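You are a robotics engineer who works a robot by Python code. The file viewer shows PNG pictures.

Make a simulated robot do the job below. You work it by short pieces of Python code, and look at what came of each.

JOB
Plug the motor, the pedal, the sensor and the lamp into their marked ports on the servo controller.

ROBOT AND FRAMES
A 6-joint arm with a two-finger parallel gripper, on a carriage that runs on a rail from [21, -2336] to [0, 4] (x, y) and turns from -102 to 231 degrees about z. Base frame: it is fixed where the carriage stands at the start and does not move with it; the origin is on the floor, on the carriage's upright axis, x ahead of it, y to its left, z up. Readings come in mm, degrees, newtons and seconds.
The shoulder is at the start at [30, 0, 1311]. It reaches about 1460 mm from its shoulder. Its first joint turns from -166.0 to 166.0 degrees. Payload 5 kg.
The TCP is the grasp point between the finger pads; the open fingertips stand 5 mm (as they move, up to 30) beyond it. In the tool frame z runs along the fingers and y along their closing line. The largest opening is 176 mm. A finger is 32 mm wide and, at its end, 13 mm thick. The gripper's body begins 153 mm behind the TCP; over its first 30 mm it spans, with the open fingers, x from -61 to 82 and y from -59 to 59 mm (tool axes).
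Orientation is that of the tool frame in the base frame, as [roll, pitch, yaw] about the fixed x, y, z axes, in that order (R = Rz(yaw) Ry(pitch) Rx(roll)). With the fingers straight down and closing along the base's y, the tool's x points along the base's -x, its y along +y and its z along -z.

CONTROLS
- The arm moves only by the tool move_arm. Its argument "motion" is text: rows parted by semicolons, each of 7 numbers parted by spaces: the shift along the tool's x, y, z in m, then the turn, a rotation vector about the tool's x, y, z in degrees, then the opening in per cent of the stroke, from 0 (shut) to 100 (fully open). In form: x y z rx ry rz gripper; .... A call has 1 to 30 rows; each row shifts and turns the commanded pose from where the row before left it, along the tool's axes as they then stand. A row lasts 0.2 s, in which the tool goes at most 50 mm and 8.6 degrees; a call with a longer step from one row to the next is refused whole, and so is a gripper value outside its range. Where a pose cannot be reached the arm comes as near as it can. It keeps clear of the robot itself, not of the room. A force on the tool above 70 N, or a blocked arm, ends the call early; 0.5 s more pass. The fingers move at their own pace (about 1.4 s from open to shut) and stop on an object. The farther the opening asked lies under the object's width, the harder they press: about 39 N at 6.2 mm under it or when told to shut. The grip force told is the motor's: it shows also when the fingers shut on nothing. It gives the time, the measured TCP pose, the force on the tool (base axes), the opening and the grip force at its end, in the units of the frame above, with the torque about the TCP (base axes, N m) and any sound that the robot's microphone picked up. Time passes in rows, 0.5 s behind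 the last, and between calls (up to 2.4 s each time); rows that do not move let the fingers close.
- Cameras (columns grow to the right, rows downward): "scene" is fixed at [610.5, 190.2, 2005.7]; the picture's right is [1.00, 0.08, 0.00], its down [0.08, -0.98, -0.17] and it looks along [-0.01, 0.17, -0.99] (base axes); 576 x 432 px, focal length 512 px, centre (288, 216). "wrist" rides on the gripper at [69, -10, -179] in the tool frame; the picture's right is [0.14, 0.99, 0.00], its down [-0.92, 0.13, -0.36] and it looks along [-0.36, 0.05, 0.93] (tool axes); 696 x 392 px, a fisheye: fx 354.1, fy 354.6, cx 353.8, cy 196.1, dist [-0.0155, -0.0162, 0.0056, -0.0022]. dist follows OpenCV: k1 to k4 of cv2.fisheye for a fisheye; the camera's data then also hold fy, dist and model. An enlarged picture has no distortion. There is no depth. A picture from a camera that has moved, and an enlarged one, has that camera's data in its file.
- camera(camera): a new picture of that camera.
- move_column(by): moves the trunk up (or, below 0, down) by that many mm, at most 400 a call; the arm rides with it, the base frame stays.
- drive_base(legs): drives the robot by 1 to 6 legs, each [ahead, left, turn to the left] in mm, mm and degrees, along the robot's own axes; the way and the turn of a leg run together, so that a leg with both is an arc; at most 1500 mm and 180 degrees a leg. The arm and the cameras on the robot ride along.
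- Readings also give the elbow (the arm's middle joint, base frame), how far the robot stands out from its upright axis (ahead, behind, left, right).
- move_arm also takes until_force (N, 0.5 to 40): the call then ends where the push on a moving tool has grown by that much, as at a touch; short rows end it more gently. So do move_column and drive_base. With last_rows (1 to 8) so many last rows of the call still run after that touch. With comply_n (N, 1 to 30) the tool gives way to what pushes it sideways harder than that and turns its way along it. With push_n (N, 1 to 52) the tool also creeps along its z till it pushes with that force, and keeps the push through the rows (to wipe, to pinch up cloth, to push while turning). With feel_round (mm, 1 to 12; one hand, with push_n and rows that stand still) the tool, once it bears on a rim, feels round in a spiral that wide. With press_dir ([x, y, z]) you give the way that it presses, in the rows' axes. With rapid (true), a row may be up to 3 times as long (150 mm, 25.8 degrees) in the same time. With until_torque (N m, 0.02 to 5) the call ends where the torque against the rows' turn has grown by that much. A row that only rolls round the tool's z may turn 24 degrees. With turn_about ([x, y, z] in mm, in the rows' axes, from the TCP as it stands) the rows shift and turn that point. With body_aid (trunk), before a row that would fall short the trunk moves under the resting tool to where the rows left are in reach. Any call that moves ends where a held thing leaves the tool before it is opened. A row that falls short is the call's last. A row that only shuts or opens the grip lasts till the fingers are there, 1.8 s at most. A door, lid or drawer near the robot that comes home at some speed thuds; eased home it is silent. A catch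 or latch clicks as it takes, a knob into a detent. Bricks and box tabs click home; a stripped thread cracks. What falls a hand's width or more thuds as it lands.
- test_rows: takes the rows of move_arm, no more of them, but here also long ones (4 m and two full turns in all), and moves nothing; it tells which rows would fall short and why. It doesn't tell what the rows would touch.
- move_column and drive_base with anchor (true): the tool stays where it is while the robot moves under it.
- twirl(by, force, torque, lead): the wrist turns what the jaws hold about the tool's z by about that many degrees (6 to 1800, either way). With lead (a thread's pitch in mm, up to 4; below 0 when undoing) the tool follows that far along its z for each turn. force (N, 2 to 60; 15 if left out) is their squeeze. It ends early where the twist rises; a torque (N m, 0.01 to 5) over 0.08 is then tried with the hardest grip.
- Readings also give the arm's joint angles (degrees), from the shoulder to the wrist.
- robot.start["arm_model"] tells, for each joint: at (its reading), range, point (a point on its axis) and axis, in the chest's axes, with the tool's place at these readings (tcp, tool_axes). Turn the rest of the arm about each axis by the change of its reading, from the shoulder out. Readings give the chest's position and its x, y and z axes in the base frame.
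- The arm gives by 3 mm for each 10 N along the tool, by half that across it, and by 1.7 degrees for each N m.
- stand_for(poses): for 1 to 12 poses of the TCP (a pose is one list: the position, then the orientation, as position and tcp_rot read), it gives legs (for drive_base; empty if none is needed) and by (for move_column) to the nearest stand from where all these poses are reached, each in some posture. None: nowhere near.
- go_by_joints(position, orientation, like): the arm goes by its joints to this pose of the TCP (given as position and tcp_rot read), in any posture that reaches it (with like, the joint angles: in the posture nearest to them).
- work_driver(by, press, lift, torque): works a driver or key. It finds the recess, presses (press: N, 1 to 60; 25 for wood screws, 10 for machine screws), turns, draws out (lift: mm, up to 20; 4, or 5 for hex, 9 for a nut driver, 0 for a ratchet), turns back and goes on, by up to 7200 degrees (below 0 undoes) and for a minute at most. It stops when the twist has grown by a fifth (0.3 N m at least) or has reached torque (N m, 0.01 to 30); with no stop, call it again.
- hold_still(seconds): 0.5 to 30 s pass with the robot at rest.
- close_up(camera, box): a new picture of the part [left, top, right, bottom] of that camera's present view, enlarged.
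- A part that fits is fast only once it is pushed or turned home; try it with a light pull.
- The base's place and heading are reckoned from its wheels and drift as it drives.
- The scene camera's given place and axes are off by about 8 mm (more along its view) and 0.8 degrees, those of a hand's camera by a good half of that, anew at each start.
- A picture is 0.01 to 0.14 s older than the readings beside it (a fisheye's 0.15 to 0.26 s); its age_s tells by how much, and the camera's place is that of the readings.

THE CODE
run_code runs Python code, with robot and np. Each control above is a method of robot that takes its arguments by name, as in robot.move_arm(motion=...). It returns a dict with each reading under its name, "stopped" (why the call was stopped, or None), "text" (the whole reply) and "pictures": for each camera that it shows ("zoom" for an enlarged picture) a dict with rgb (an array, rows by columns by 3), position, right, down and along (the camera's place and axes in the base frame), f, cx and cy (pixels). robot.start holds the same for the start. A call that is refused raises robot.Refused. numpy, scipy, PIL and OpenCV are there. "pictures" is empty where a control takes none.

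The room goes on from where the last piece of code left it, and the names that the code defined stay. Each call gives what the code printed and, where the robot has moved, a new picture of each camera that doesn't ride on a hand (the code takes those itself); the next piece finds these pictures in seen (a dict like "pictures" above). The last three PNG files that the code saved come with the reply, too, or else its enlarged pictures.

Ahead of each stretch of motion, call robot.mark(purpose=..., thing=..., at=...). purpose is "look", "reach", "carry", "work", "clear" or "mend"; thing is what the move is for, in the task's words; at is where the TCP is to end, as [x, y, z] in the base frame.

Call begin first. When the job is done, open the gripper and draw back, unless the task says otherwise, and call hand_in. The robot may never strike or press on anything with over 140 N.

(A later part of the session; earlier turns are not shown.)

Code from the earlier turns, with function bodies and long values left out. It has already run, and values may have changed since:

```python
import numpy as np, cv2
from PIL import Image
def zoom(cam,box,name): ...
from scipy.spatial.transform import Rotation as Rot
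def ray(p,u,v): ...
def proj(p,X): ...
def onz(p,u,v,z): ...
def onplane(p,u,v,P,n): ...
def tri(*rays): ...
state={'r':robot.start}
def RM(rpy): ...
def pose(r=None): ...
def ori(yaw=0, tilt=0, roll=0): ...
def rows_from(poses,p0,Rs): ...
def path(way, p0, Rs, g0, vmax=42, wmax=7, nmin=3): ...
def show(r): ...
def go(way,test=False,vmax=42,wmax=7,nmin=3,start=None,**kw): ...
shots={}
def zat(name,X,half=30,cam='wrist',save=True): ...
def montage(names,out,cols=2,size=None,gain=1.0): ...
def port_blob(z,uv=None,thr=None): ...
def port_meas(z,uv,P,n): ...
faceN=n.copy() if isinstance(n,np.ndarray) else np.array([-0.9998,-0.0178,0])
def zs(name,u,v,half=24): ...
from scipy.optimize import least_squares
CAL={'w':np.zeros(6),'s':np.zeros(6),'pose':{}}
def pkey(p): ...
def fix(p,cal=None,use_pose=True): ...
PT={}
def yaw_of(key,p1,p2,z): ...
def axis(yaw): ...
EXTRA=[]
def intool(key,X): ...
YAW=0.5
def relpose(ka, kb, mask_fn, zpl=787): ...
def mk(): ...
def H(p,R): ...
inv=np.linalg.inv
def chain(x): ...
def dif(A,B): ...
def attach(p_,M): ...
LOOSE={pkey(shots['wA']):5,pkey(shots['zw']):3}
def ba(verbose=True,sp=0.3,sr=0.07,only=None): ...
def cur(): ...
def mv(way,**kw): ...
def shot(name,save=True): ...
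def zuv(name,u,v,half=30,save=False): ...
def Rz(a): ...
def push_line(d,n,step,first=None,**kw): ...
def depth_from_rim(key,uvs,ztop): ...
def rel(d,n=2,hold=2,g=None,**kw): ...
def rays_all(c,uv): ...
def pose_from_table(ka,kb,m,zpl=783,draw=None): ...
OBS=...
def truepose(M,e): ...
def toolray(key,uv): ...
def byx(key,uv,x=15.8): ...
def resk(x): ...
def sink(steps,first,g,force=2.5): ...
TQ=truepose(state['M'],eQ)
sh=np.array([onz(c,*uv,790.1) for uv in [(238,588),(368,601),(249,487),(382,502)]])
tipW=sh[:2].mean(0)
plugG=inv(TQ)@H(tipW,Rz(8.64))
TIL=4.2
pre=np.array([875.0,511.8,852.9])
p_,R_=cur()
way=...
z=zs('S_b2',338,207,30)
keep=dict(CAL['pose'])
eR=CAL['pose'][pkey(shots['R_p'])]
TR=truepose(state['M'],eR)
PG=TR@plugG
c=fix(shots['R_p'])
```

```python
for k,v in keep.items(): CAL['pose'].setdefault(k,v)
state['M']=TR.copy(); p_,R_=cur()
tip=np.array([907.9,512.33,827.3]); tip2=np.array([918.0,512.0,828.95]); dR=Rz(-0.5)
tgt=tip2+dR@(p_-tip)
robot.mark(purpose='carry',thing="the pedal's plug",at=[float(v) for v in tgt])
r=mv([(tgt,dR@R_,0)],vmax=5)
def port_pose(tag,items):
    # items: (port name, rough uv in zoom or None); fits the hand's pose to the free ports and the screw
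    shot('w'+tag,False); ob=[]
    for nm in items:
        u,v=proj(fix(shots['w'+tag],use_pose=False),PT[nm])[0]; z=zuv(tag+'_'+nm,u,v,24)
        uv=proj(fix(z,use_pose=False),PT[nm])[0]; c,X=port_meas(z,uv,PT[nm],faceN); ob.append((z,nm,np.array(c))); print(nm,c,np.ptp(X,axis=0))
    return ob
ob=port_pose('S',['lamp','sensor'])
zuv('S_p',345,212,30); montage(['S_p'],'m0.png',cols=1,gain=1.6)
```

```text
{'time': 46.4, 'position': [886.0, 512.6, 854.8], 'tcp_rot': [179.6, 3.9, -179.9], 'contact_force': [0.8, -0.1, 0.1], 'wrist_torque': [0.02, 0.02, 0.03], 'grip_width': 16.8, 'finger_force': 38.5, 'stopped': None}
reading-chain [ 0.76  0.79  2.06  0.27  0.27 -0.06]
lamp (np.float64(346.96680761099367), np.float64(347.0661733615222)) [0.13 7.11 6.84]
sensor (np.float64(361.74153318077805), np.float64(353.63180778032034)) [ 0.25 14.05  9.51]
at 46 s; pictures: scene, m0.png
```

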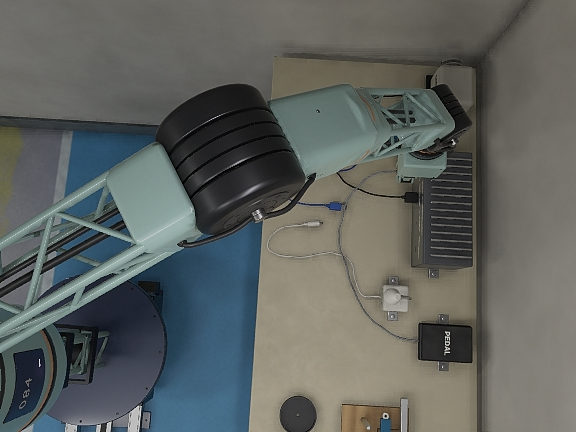

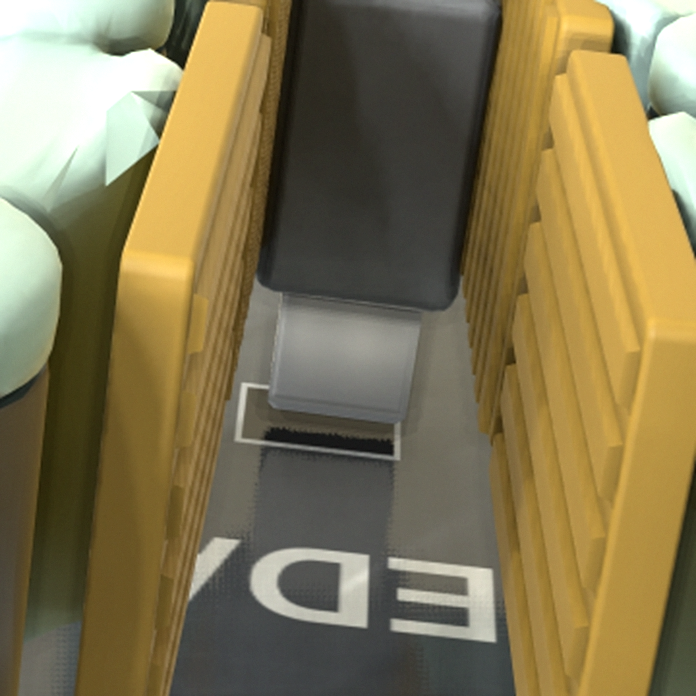

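```python
c=fix(shots['R_p']) if False else None
cR=fix(shots['R_p'])
RIM={'pedal':np.array([onplane(cR,*uv,PT['pedal'],faceN) for uv in [(237,415),(230,477),(396,433),(395,498)]])}
def fitpose(obs,sp=1.5,sr=0.35):
    t=obs[0][0]['tcp'][0]
    def res(e):
        out=[]
        for z,X,uv,s in obs:
            c=fix(z,{'w':CAL['w'],'s':CAL['s'],'pose':{pkey(z):e}}); out.append((proj(c,X)[0]-uv)/s)
        return np.concatenate(out+[e[:3]/sp,e[3:]/sr])
    s=least_squares(res,np.zeros(6)); sd=np.sqrt(np.diag(inv(s.jac.T@s.jac))); print('fit',s.x,'sd',sd,'res',s.fun[:-6])
    CAL['pose'][pkey(obs[0][0])]=s.x; return s.x
u,v=proj(fix(shots['wS'],use_pose=False),PT['screw'])[0]; zuv('S_tab',u,v,24,True)
```

```text
at 46 s; pictures: S_tab.png
```

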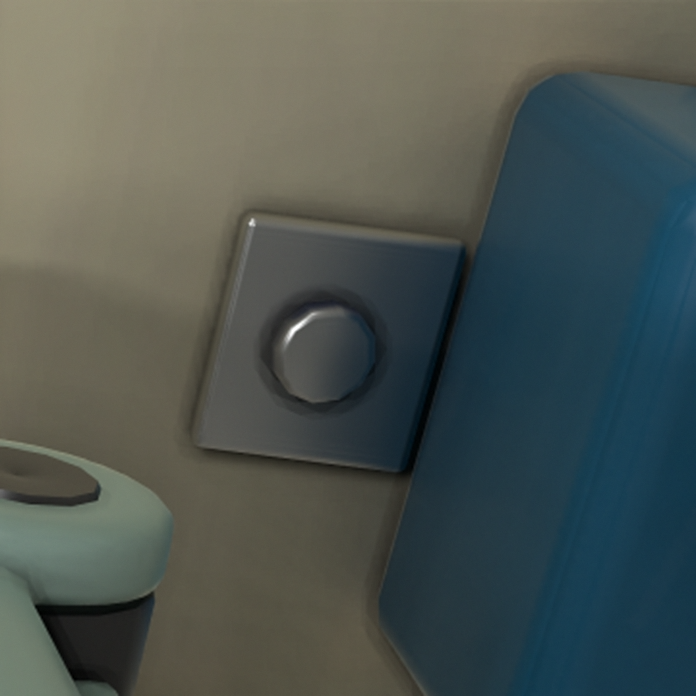

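```python
scrR=onz(fix(shots['R_tab']),333,369,PT['screw'][2])
o=[(z,PT[nm],c,1.0) for z,nm,c in ob]+[(shots['S_tab'],scrR,np.array([328,355]),2)]
o+=[(shots['S_p'],RIM['pedal'][i],np.array(uv),1.0) for i,uv in [(0,(241.5,382)),(1,(234.5,442)),(3,(399.5,461))]]
eS=fitpose(o); TS=truepose(state['M'],eS); PG=TS@plugG
print('tip',PG[:3,3],Rot.from_matrix(PG[:3,:3]).as_euler('xyz',degrees=True),'port',PT['pedal'])
c=fix(shots['S_p'])
print(np.array([onz(c,*uv,PG[2,3]+3.9) for uv in [(268,404),(406,419),(280,294),(421,311)]]))
```

```text
fit [-0.56  1.29  0.46  0.05 -0.1   0.02] sd [0.22 0.09 0.22 0.09 0.25 0.06] res [-0.31  0.08  0.24 -0.23 -0.5  -0.56 -0.6   0.87 -0.41 -0.8   1.33  0.36]
tip [917.5  513.27 829.21] [ 0.3  -0.    0.21] port [921.15 512.02 828.94]
[[917.68 507.37 833.11]
 [917.43 519.15 833.11]
 [907.18 507.12 833.11]
 [907.06 518.93 833.11]]
at 46 s; pictures: none, as the robot has not moved
```

```python
state['M']=TS.copy(); state['bias']=np.array([1.0,0,0])
p_,R_=cur()
robot.mark(purpose='work',thing="the pedal's plug",at=[float(v) for v in p_+axis(YAW)*15])
r=push_line(axis(YAW),12,0.9,first=[0,-1.25,-0.35],until_force=8)
shot('wT',False); zuv('T_p',345,212,30); montage(['T_p'],'m0.png',cols=1,gain=1.6)
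```

```text
time: 49.1
position: [893.8, 511.5, 852.0]
tcp_rot: [179.8, 3.6, -179.9]
contact_force: [-7.5, 0.4, 2.4]
wrist_torque: [0.01, 0.14, 0.01]
grip_width: 16.8
finger_force: 38.7
at 49 s; pictures: scene, m0.png
```

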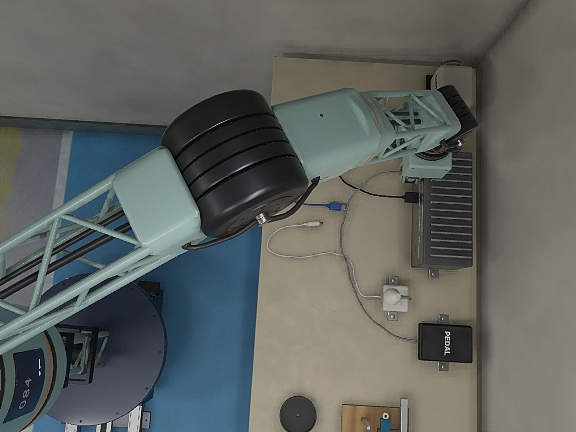

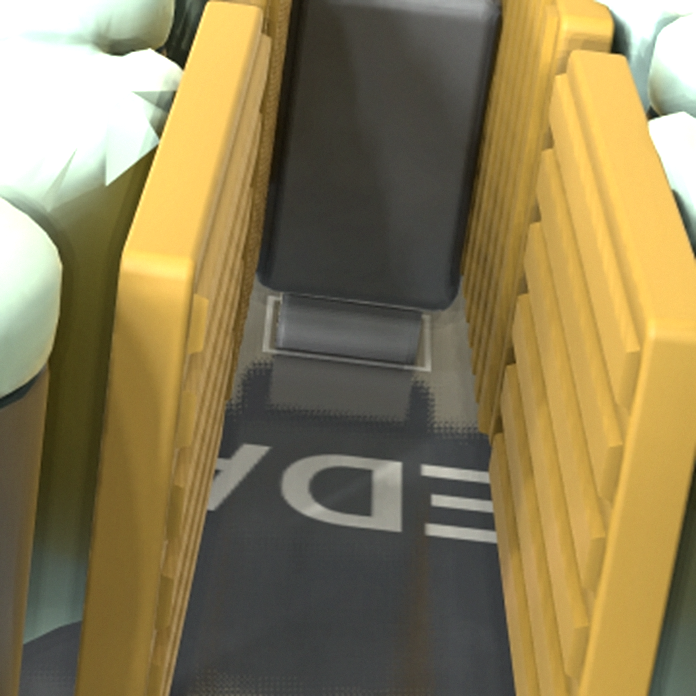

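```python
r=push_line(axis(YAW),12,0.9,until_force=18)
shot('wU',False); zuv('U_p',345,212,30); montage(['U_p'],'m0.png',cols=1,gain=1.6)
```

```text
time: 51.7
position: [899.8, 512.0, 852.2]
tcp_rot: [179.9, 3.3, -179.8]
contact_force: [-21.8, 1.2, 4.9]
wrist_torque: [0.04, 0.34, 0.07]
grip_width: 16.8
finger_force: 38.7
heard: snap
at 52 s; pictures: scene, m0.png
```

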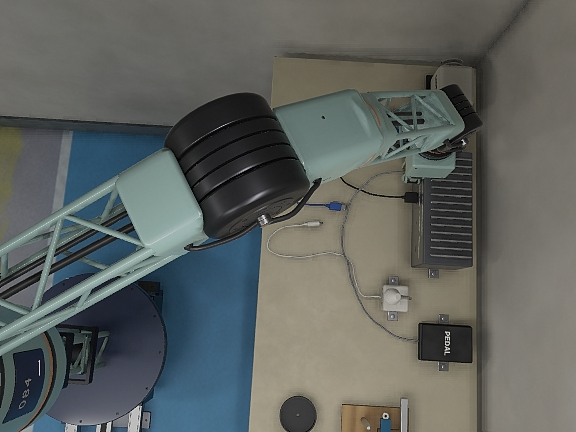

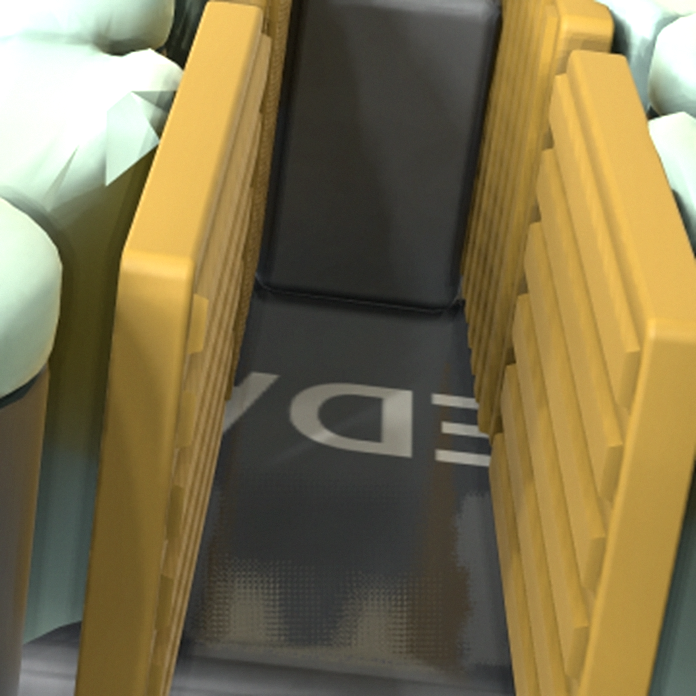

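```python
p_,R_=cur()
robot.mark(purpose='work',thing="the pedal's plug",at=[float(v) for v in p_-axis(YAW)*8.3])
r=rel(-axis(YAW)*8.3,n=5,hold=3)
shot('wV',False); zuv('V_p',345,212,30); montage(['V_p'],'m0.png',cols=1,gain=1.6)
z=zs('S_b3',338,207,40); Image.fromarray(np.clip(z['rgb']*1.5,0,255).astype(np.uint8)).save('m1.png')
```

```text
time: 53.4
position: [899.5, 511.9, 851.9]
tcp_rot: [179.8, 4.1, -179.9]
contact_force: [1.2, 2.7, -0.8]
mean force: [1.44, 2.71, -0.63]
wrist_torque: [0.07, -0.03, 0.13]
grip_width: 16.8
finger_force: 38.5
at 53 s; pictures: scene, m0.png, m1.png
```

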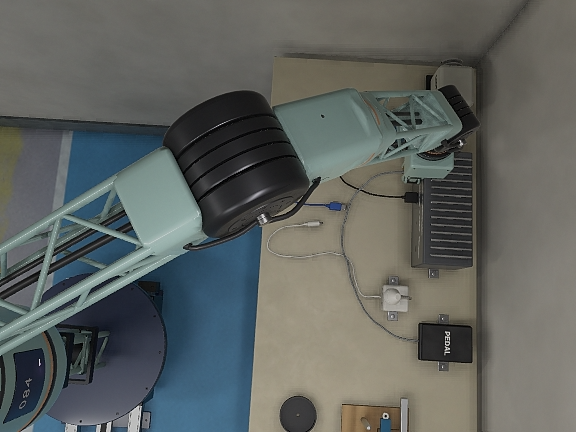

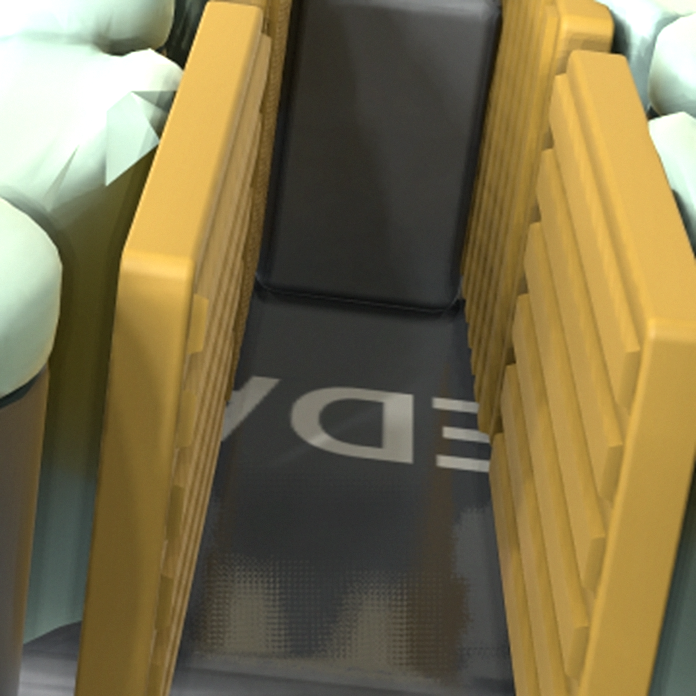

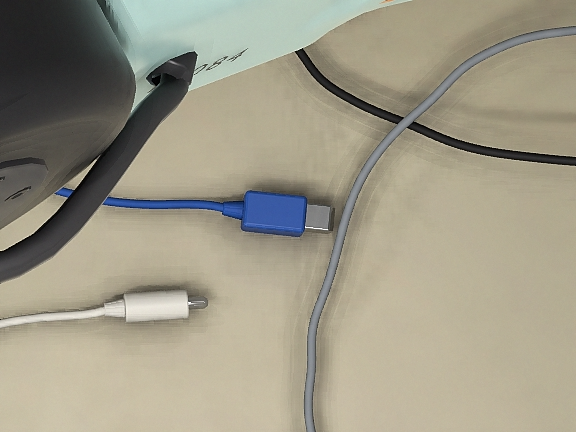

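```python
r=rel(-axis(YAW)*0.9+[0,0.6,0],n=1,hold=3)
fx=float(r['text'].split('mean force: [')[1].split(',')[0])
c=fix(shots['S_b3']); bt=onz(c,275.5,211,792.5); print(bt,PT['b_top'],yaw_of('S_b3',(247,191),(304,196),792),yaw_of('S_b3',(244,226),(302,231),792))
assert fx>2.3
state['M'][:3,3]+=[1.0,0,0]
p_,R_=cur()
yb=-1.0
hov=bt-axis(yb)*6.5; hov[2]=835
robot.mark(purpose='clear',thing="the pedal's plug",at=[float(v) for v in p_+[-10,0,45]])
ps=[(p_,R_,17)]+path([(p_+[-8,0,45],R_,17)],p_,R_,17,vmax=30)
r=robot.move_arm(motion=rows_from(ps,p_,R_)); state['r']=r; state['g']=17; state['M']=H(ps[-1][0],R_); show(r)
robot.mark(purpose='reach',thing="the sensor's plug",at=[float(v) for v in hov])
r=mv([(np.array([790,460,895]),ori(0,4),17),(hov+[3,2,22],ori(yb,4),17),(hov,ori(yb,4),17)],vmax=36)
```

```text
time: 54.3
position: [899.4, 512.0, 851.8]
tcp_rot: [179.9, 4.1, -179.9]
contact_force: [4.4, 0.9, -0.2]
mean force: [4.76, 1.31, -0.35]
wrist_torque: [0.01, -0.1, 0.05]
grip_width: 16.8
finger_force: 38.3
[734.96 425.75 792.5 ] [734.99 425.25 792.17] (np.float64(-1.0912039600798673), np.float64(25.691498223394884)) (np.float64(-1.0038713003798045), np.float64(26.08384732713792))
{'time': 56.5, 'position': [890.2, 511.5, 896.8], 'tcp_rot': [179.9, 4.2, -179.8], 'contact_force': [0.1, 0.4, -0.6], 'wrist_torque': [-0.01, 0.01, -0.03], 'grip_width': 29.6, 'finger_force': 0.0, 'stopped': None}
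{'time': 58.4, 'position': [728.0, 426.7, 834.6], 'tcp_rot': [-179.9, 3.8, 178.7], 'contact_force': [-0.1, -0.3, -0.5], 'wrist_torque': [0.02, -0.01, 0.03], 'grip_width': 29.6, 'finger_force': 0.1, 'stopped': None}
reading-chain [-0.46  0.84 -0.4  -0.1   0.2  -0.31]
at 58 s; pictures: scene
```

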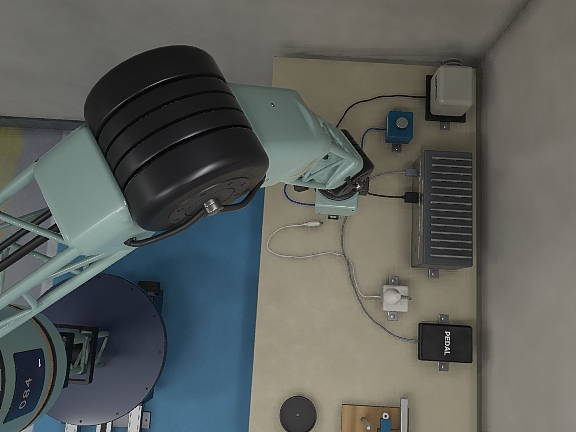

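```python
shot('wW'); zuv('W_blue',350,178,50,True);
```

```text
at 58 s; pictures: wW.png, W_blue.png
```

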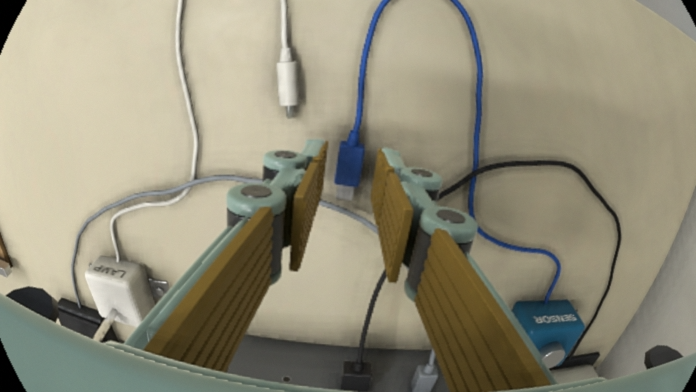

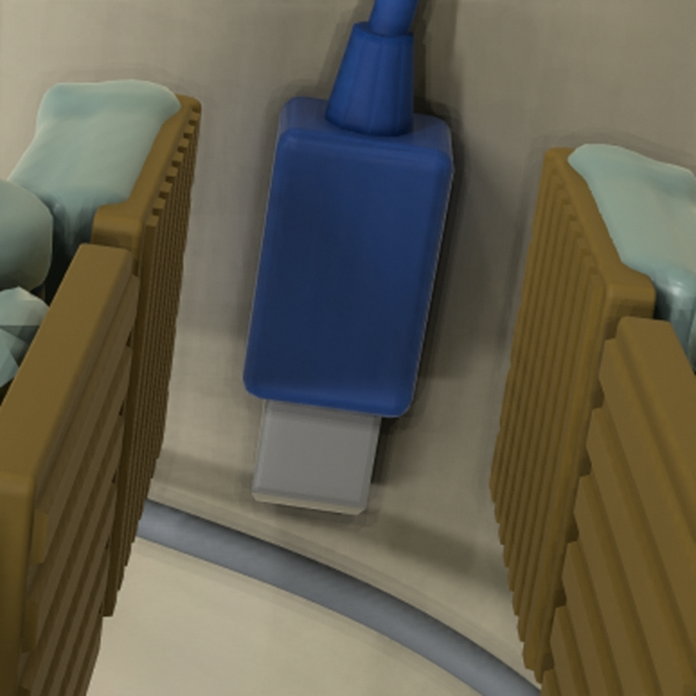

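```python
m=np.zeros((392,696),np.uint8); m[5:130,165:310]=255; m[5:150,345:490]=255; m[225:290,485:570]=255
eW=pose_from_table('wK','wW',m,zpl=784); print(eW)
CAL['pose'][pkey(shots['wW'])]=np.zeros(6)
c=fix(shots['W_blue']); X=onz(c,348,272,792.6); print(X, X-cur()[0])
print(yaw_of('W_blue',(276,145),(244,380),791.5),yaw_of('W_blue',(451,170),(413,400),791.5),yaw_of('W_blue',(252,492),(366,505),790),yaw_of('W_blue',(256,399),(402,416),792))
```

```text
(array([ 0.  , -3.12,  5.67,  0.59,  0.07, -0.05]), array([0.27, 0.18, 0.24, 0.13, 0.2 , 0.05]), 121, np.float64(19.377652644180625))
[733.1  425.68 792.6 ] [  4.64  -0.18 -42.4 ]
(np.float64(-1.45193407680304), np.float64(23.92443959756871)) (np.float64(-1.2607053462844926), np.float64(23.588330206521768)) (np.float64(89.95863113331042), np.float64(11.466592094344547)) (np.float64(89.92029385568814), np.float64(14.303760146884347))
at 58 s; pictures: none, as the robot has not moved
```

```python
robot.mark(purpose='reach',thing="the sensor's plug",at=[float(cur()[0][0]),float(cur()[0][1]),810.])
r=sink([3,4.5,4.5,4,3,2,1.5]+[0.9]*10,[-0.5,-0.2,0],17)
shot('wX',False); zuv('X_blue',350,185,50,True);
```

```text
time: 61.5
position: [726.6, 425.7, 809.7]
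tcp_rot: [-179.9, 3.8, 178.7]
contact_force: [-0.3, -0.6, 0.7]
wrist_torque: [0.04, -0.05, 0.02]
grip_width: 29.6
finger_force: 0.0
chest position: [-0.5, -0.3, 1311.0]
stopped in row 13: the force on the tool changed by as much as was asked; the commanded pose now lies on the row's line, as far along as the tool got
at 61 s; pictures: scene, X_blue.png
```

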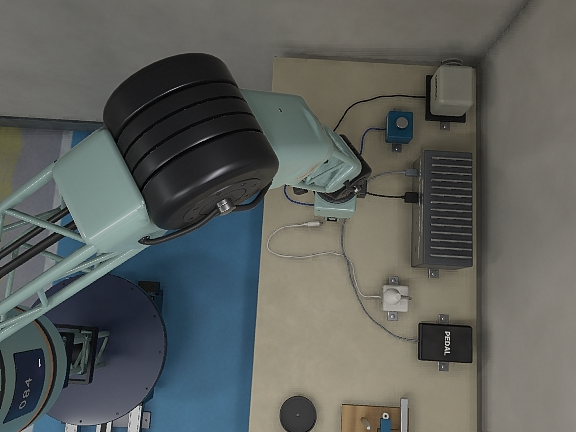

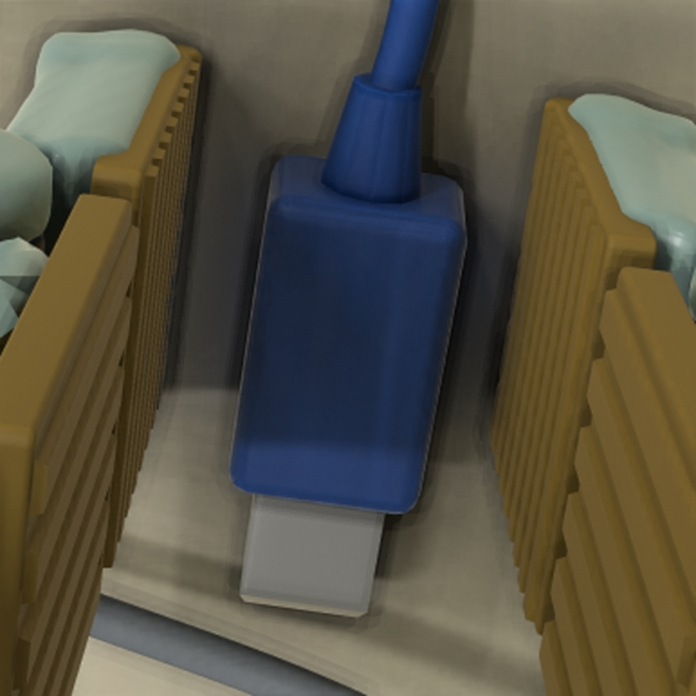

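```python
r=rel([0.5,0,0.1],n=1,hold=3,g=0)
shot('wY',False); zuv('Y_blue',350,185,50,True);
```

```text
time: 62.9
position: [726.6, 425.7, 809.8]
tcp_rot: [-179.9, 3.8, 178.7]
contact_force: [-0.4, -0.4, -0.1]
mean force: [0.25, 0.32, -0.06]
wrist_torque: [-0.01, -0.01, 0.03]
grip_width: 17.5
finger_force: 39.0
at 63 s; pictures: scene, Y_blue.png
```

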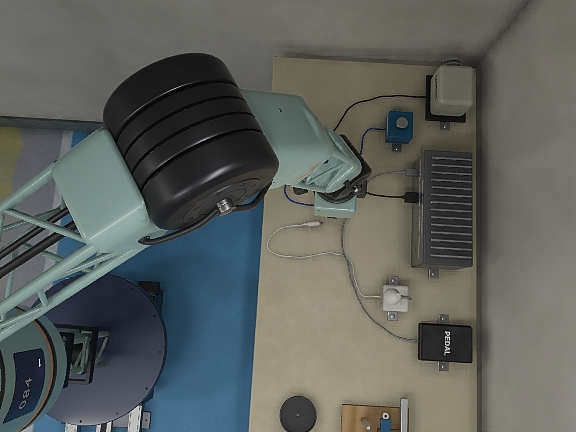

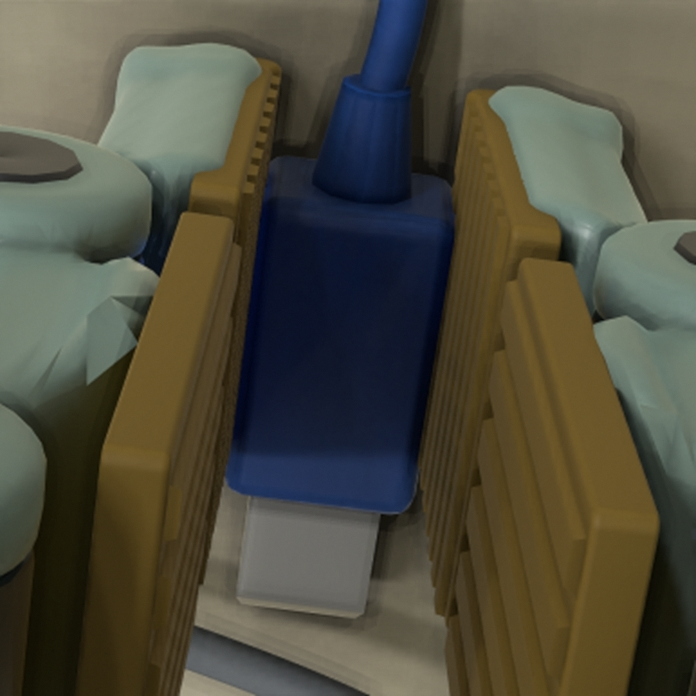

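```python
def plug_in_tool(key,uvs,tilt,drop,ztop):
    # shell's front corners in the picture; the plug lay level, its axis 'drop' under the TCP
    R=ori(0,tilt); pts=[]
    for uv in uvs:
        o,d=toolray(key,uv); o=R@o; d=R@d; pts.append(o+d*((-drop+ztop)-o[2])/d[2])
    pts=np.array(pts); print(pts); tip=pts[:2].mean(0); tip[2]=-drop
    return inv(H([0,0,0],R))@H(tip,np.eye(3))
print(plug_in_tool('Q_grey',[(238,588),(368,601)],4.27,24.0,3.7)[:3,3])
plugB=plug_in_tool('Y_blue',[(236,600),(366,613),(247,497),(380,513)],3.9,24.1,3.7); print(plugB)
state['M']=H([727.5,425.7,810.6],ori(-1.25,3.9))
want=H(PT['sensor']-axis(YAW)*12+[0,0,0.8],Rz(YAW))@inv(plugB); pre,Rp=want[:3,3],want[:3,:3]; print(pre)
robot.mark(purpose='carry',thing="the sensor's plug",at=[float(v) for v in pre])
p_,R_=cur()
way=[(p_+[-2,0,40],R_,0),(np.array([790,365,872]),Rp,0),(pre+[-35,0,6],Rp,0),(pre-[14,0,0],Rp,0),(pre,Rp,0)]
r=mv(way,vmax=20)
```

```text
[[ 33.04  -5.98 -20.3 ]
 [ 32.69   5.89 -20.3 ]]
[-30.99  -0.04  26.38]
[[ 34.11  -6.02 -20.4 ]
 [ 33.76   5.88 -20.4 ]
 [ 23.56  -6.26 -20.4 ]
 [ 23.46   5.71 -20.4 ]]
[[ -1.     0.    -0.07 -32.22]
 [  0.     1.     0.    -0.07]
 [  0.07   0.    -1.    26.35]
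 [  0.     0.     0.     1.  ]]
[876.9  330.85 854.39]
{'time': 65.9, 'position': [876.1, 331.0, 853.5], 'tcp_rot': [-179.6, 3.6, -179.8], 'contact_force': [1.0, -0.6, -1.0], 'wrist_torque': [-0.02, 0.03, 0.03], 'grip_width': 17.5, 'finger_force': 38.6, 'stopped': None}
reading-chain [-0.8   0.15 -0.89 -0.4   0.3  -0.33]
at 66 s; pictures: scene
```

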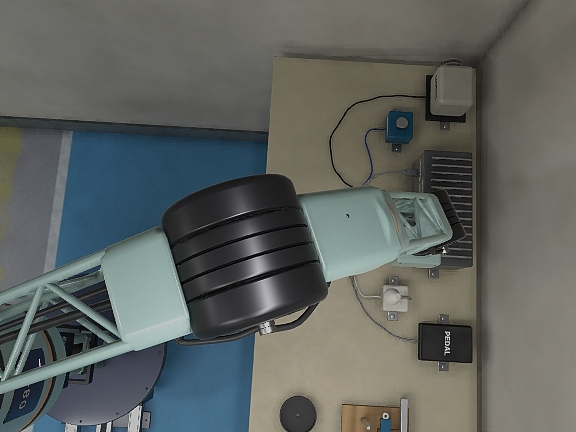

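```python
shot('wZ'); zuv('Z_p',345,222,30); zuv('Z_blue',350,185,50); montage(['Z_p','Z_blue'],'m0.png',gain=1.6)
```

```text
at 66 s; pictures: wZ.png, m0.png
```

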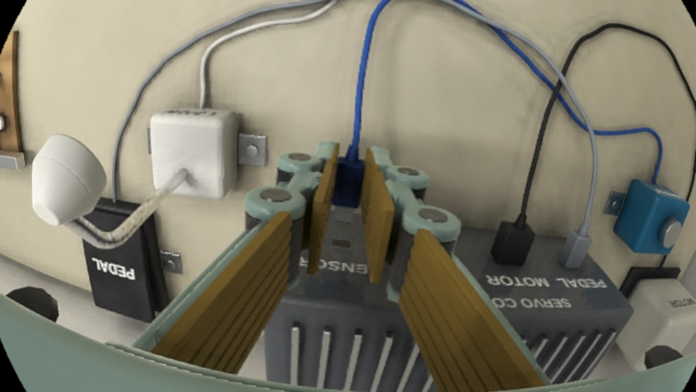

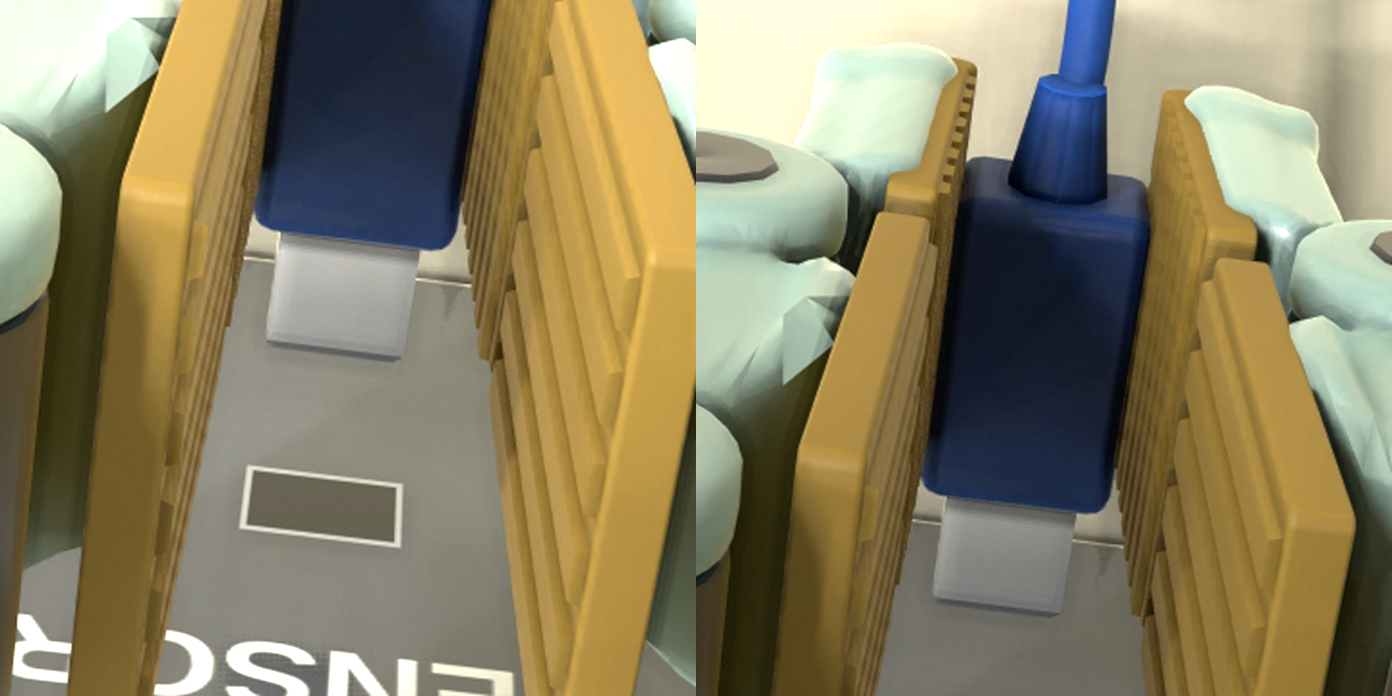

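```python
zuv('Z_tab',613,203,24); zuv('Z_tab2',252,150,24)
def crop(key,u,v,h=12,s=29):
    im=shots[key]['rgb'][int(v)-h:int(v)+h,int(u)-h:int(u)+h]; return cv2.resize(im,None,fx=s,fy=s,interpolation=cv2.INTER_CUBIC)
zs('S_tab2',394,280,12)
montage(['Z_tab','Z_tab2','S_tab2'],'m0.png',cols=2,gain=1.5)
Image.fromarray(np.hstack([crop('wF',122,122,14,14),crop('wR',72,127,14,14),crop('wK',297,312,14,14),crop('wZ',252,150,14,14)])).save('m1.png')
```

```text
at 66 s; pictures: m0.png, m1.png
```

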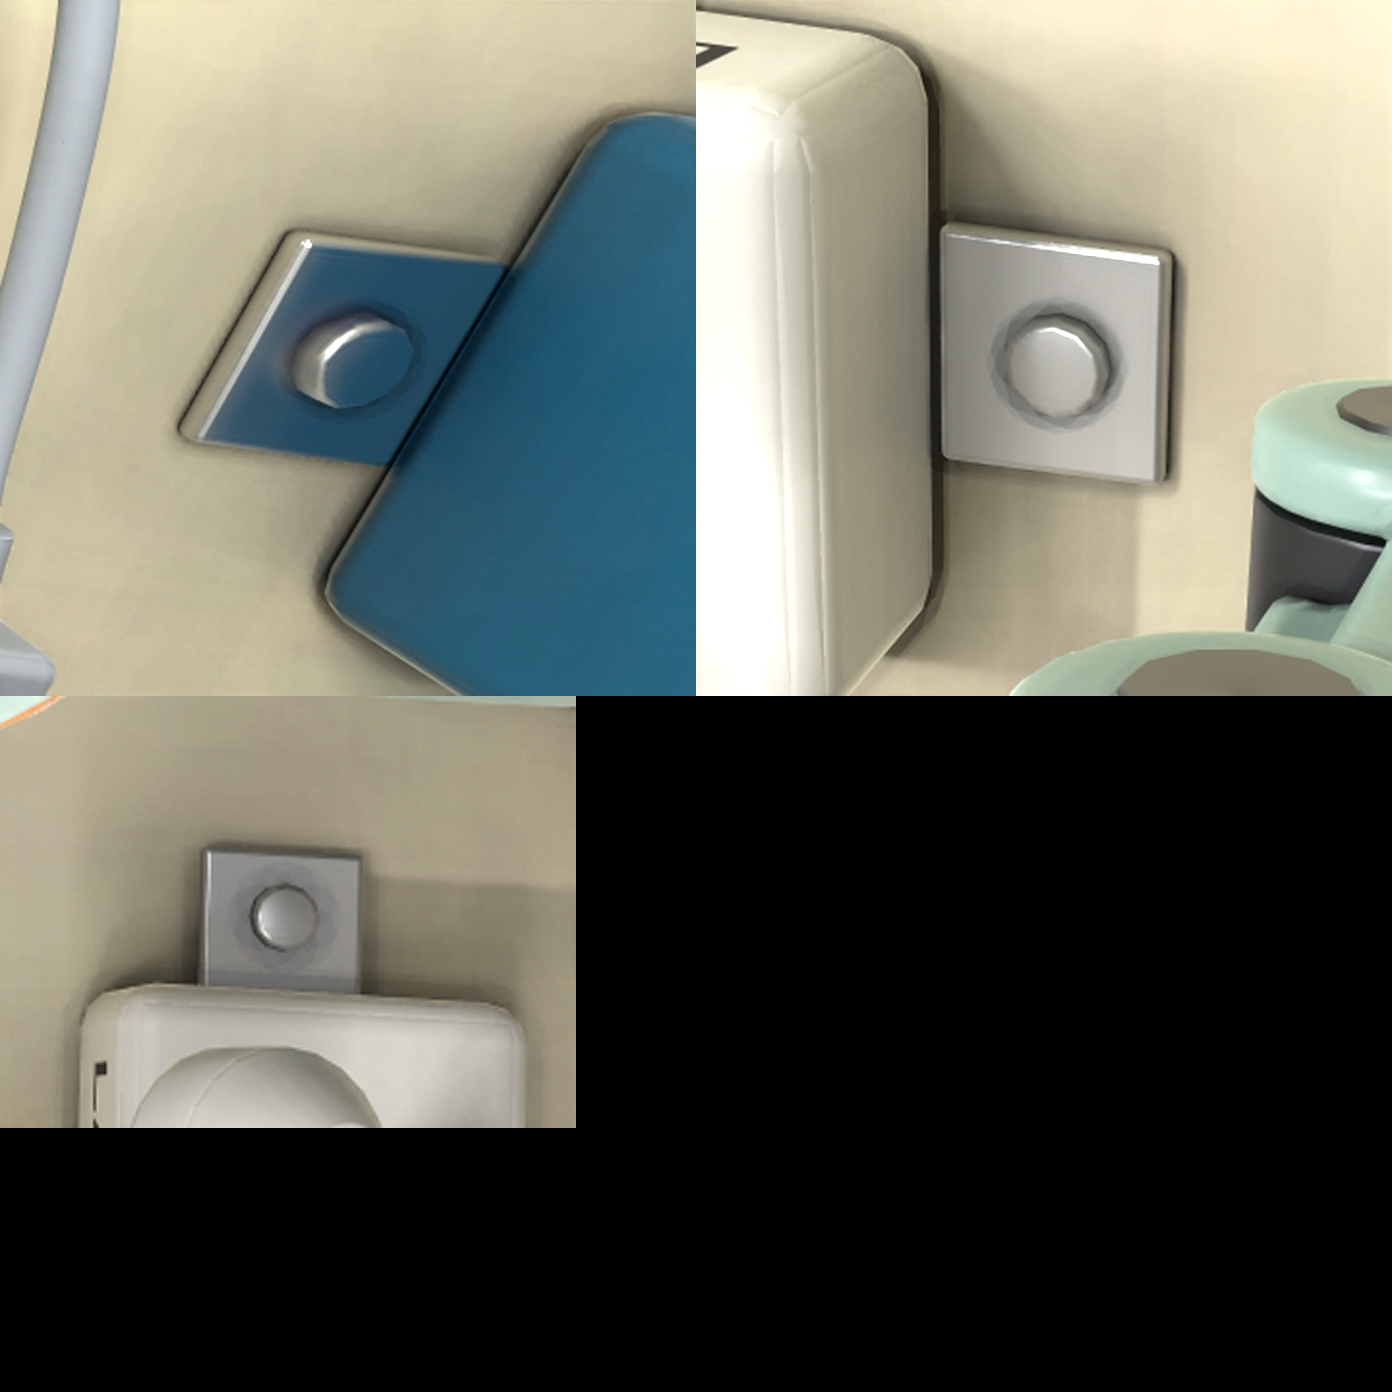

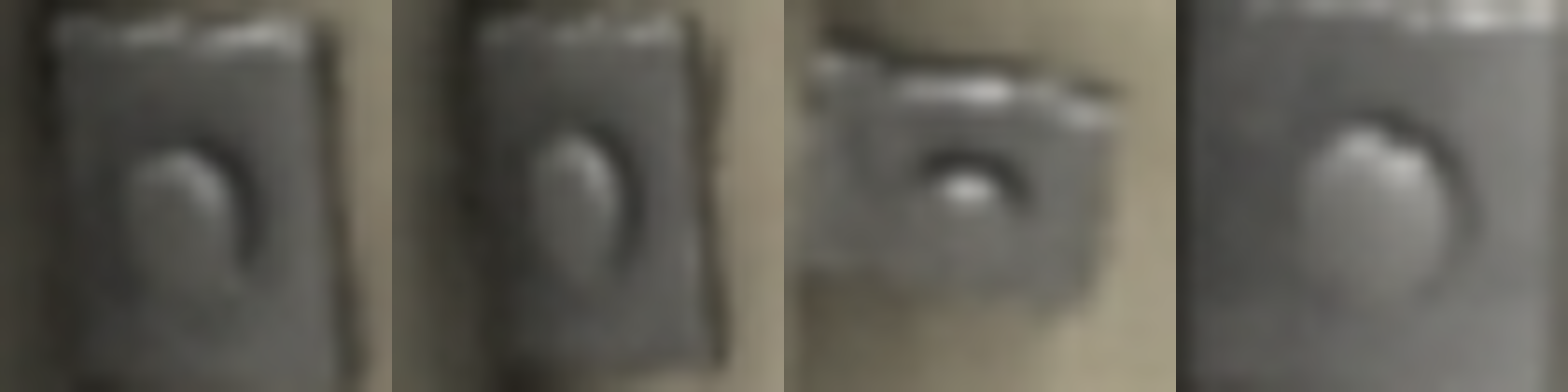

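```python
c,X=port_meas(shots['Z_p'],(322,506),PT['sensor'],faceN); print(c,np.ptp(X,axis=0))
OBS+=[('Z_p','sensor',c,0.7),('Z_tab','screw',(368,363),3),('Z_tab2','screwL',(356,372),2.5),('S_tab2','screwL',(286,221),3),
      ('wF','screwL',(108+178/14,108+222/14),0.6),('wR','screwL',(58+(572-392)/14,113+212/14),0.6),('wK','screwL',(283+(966-784)/14,298+212/14),0.8)]
EXTRA.append(lambda P,c:(P['screwL'][2]-P['screw'][2])/0.5)
EXTRA.append(lambda P,c:[(P[k][2]-P['pedal'][2])/0.3 for k in('sensor','lamp','motor')])
LOOSE[pkey(shots['Z_p'])]=5
keep=dict(CAL['pose'])
ba(only=['pedal','lamp','sensor','motor','screw','screwL','w_boot'])
for k,v in keep.items(): CAL['pose'].setdefault(k,v)
eZ=CAL['pose'][pkey(shots['Z_p'])]; TZ=truepose(state['M'],eZ); PB=TZ@plugB
print('tip',PB[:3,3],Rot.from_matrix(PB[:3,:3]).as_euler('xyz',degrees=True),'port',PT['sensor'])
c=fix(shots['Z_p'])
print(np.array([onz(c,*uv,PB[2,3]+3.9) for uv in [(266,341),(403,357),(278,233),(419,250)]]))
RIM['sensor']=np.array([onplane(c,*uv,PT['sensor'],faceN) for uv in [(246,464.5),(239,528.5),(404,482.5),(402,548)]]); print(RIM['sensor'])
```

```text
(np.float64(322.5653743823641), np.float64(506.4590776637527)) [ 0.23 13.12  8.98]
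wrist [-7.71  2.17  1.79 -0.24  0.23 -0.05] [0.66 0.4  1.27 0.09 0.15 0.08]
scene [ 6.91 -0.4   3.32 -0.21 -0.87 -0.47]
pads [ 15.9   88.37   3.26  15.7   89.74 -37.25] cost 37.33134128299048
lamp [922.75 391.61 828.96] [0.88 0.47 1.32]
motor [922.1  451.93 828.92] [0.87 0.42 1.33]
pedal [921.43 512.25 828.91] [0.87 0.39 1.32]
screw [880.67 585.12 783.91] [0.89 0.44 1.33]
screwL [884.57 257.23 783.93] [0.95 0.73 1.38]
sensor [923.44 331.26 829.02] [0.91 0.54 1.33]
w_boot [662.05 376.54 785.29] [0.66 0.45 1.25]
[ 150.6  622.2 1075.9] [ 0.03  0.08  0.07  0.03 -0.04  0.02]
[590.1 530.7 940.4] [-2.92 -1.54 -0.97 -0.    0.61  0.01]
[688.2 558.3 871.3] [-0.53 -0.05 -0.23  0.07 -0.01 -0.08]
[691.2 275.1 813.7] [ 0.42 -0.33 -1.2  -0.22  0.27 -0.36]
[691.2 557.2 811.4] [ 0.19  0.06  0.09  0.   -0.   -0.  ]
[691.2 557.2 814.2] [ 0.29  0.06  0.36 -0.02 -0.03  0.07]
[692.5 276.3 858. ] [ 0.39  0.12  0.13  0.03  0.17 -0.05]
[874.3 452.8 855.4] [ 0.31 -0.09 -0.02 -0.28 -0.06  0.22]
[875.  511.8 852.9] [ 0.31  0.23 -1.67  0.15  0.05  0.23]
[876.9 330.8 854.4] [-5.36 -0.61 -1.01 -0.47  0.31 -0.3 ]
res ('S_blue', 'b_c+', (373, 196), 2) [ 1.67 -0.48]
tip [905.34 330.09 829.1 ] [-0.46  0.31  0.2 ] port [923.44 331.26 829.02]
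[[905.32 324.24 833.  ]
 [905.11 335.95 833.  ]
 [895.03 324.01 833.  ]
 [894.85 335.83 833.  ]]
[[923.57 324.   823.44]
 [923.57 324.14 834.07]
 [923.32 338.49 823.41]
 [923.32 338.49 834.22]]
at 66 s; pictures: none, as the robot has not moved
```

```python
state['M']=TZ.copy()
want=H(PT['sensor']-axis(YAW)*4.5,Rz(YAW))@inv(plugB); tgt,Rt=want[:3,3],want[:3,:3]; print(tgt-cur()[0])
robot.mark(purpose='carry',thing="the sensor's plug",at=[float(v) for v in tgt])
r=mv([(tgt,Rt,0)],vmax=4,until_force=5)
```

```text
[13.47  0.75 -0.26]
{'time': 67.4, 'position': [889.7, 331.8, 852.6], 'tcp_rot': [179.8, 3.6, -179.3], 'contact_force': [-1.7, 0.2, -1.5], 'wrist_torque': [-0.02, 0.1, 0.0], 'grip_width': 17.5, 'finger_force': 38.6, 'stopped': None}
reading-chain [ 4.69  0.8  -0.52  0.2   0.3   0.21]
at 67 s; pictures: scene
```

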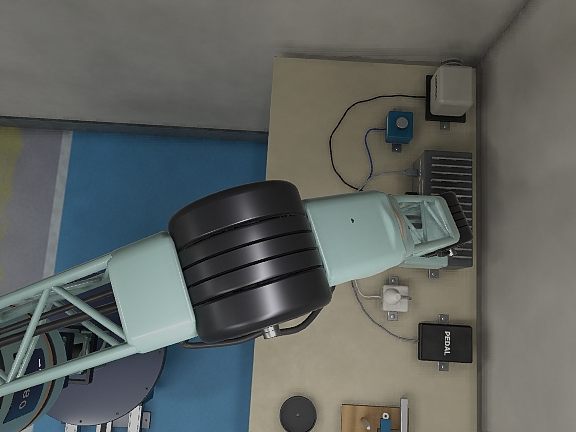

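```python
shot('wa',False); zuv('a_p',345,212,30)
for nm,k in [('screw','a_tab'),('screwL','a_tab2')]:
    u,v=proj(fix(shots['wa'],use_pose=False),PT[nm])[0]; zuv(k,u,v,24)
montage(['a_p','a_tab','a_tab2'],'m0.png',gain=1.6)
```

```text
at 67 s; pictures: m0.png
```

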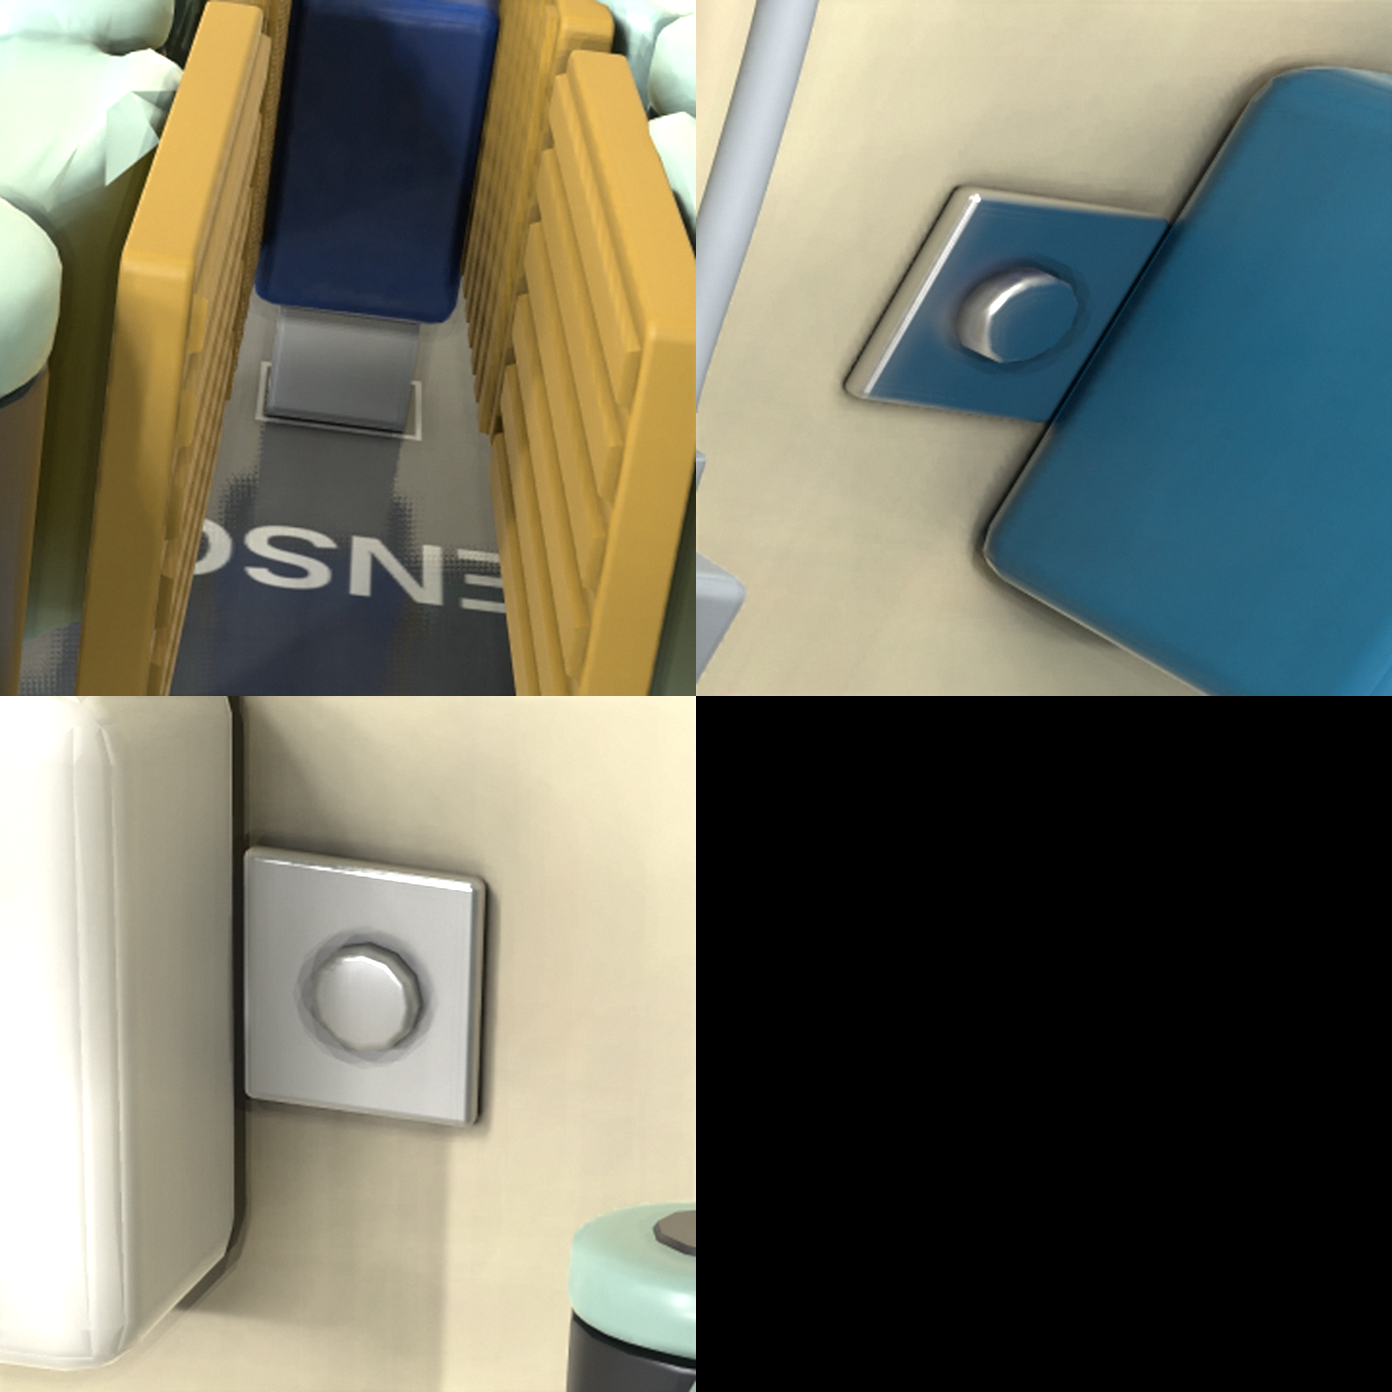

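```python
def settle():
    r=robot.hold_still(seconds=0.5); state['r']=r
    print([l for l in r['text'].split('\n') if l.split(':')[0] in('position','tcp_rot','mean force','wrist_torque','grip_width','heard')]); return r
settle()
shot('wa',False); zuv('a_p',345,212,30)
for nm,k in [('screw','a_tab'),('screwL','a_tab2')]:
    u,v=proj(fix(shots['wa'],use_pose=False),PT[nm])[0]; zuv(k,u,v,24)
montage(['a_p','a_tab','a_tab2'],'m0.png',gain=1.6)
im=cv2.resize(np.clip((shots['a_p']['rgb'][300:480,220:460].astype(float)-20)*2.2,0,255).astype(np.uint8),None,fx=4,fy=4,interpolation=cv2.INTER_CUBIC); Image.fromarray(im).save('m1.png')
```

```text
['position: [890.0, 331.8, 852.4]', 'tcp_rot: [179.8, 4.0, -179.2]', 'mean force: [-2.37, 0.48, -2.08]', 'wrist_torque: [0.01, 0.18, -0.04]', 'grip_width: 17.5']
at 68 s; pictures: scene, m0.png, m1.png
```

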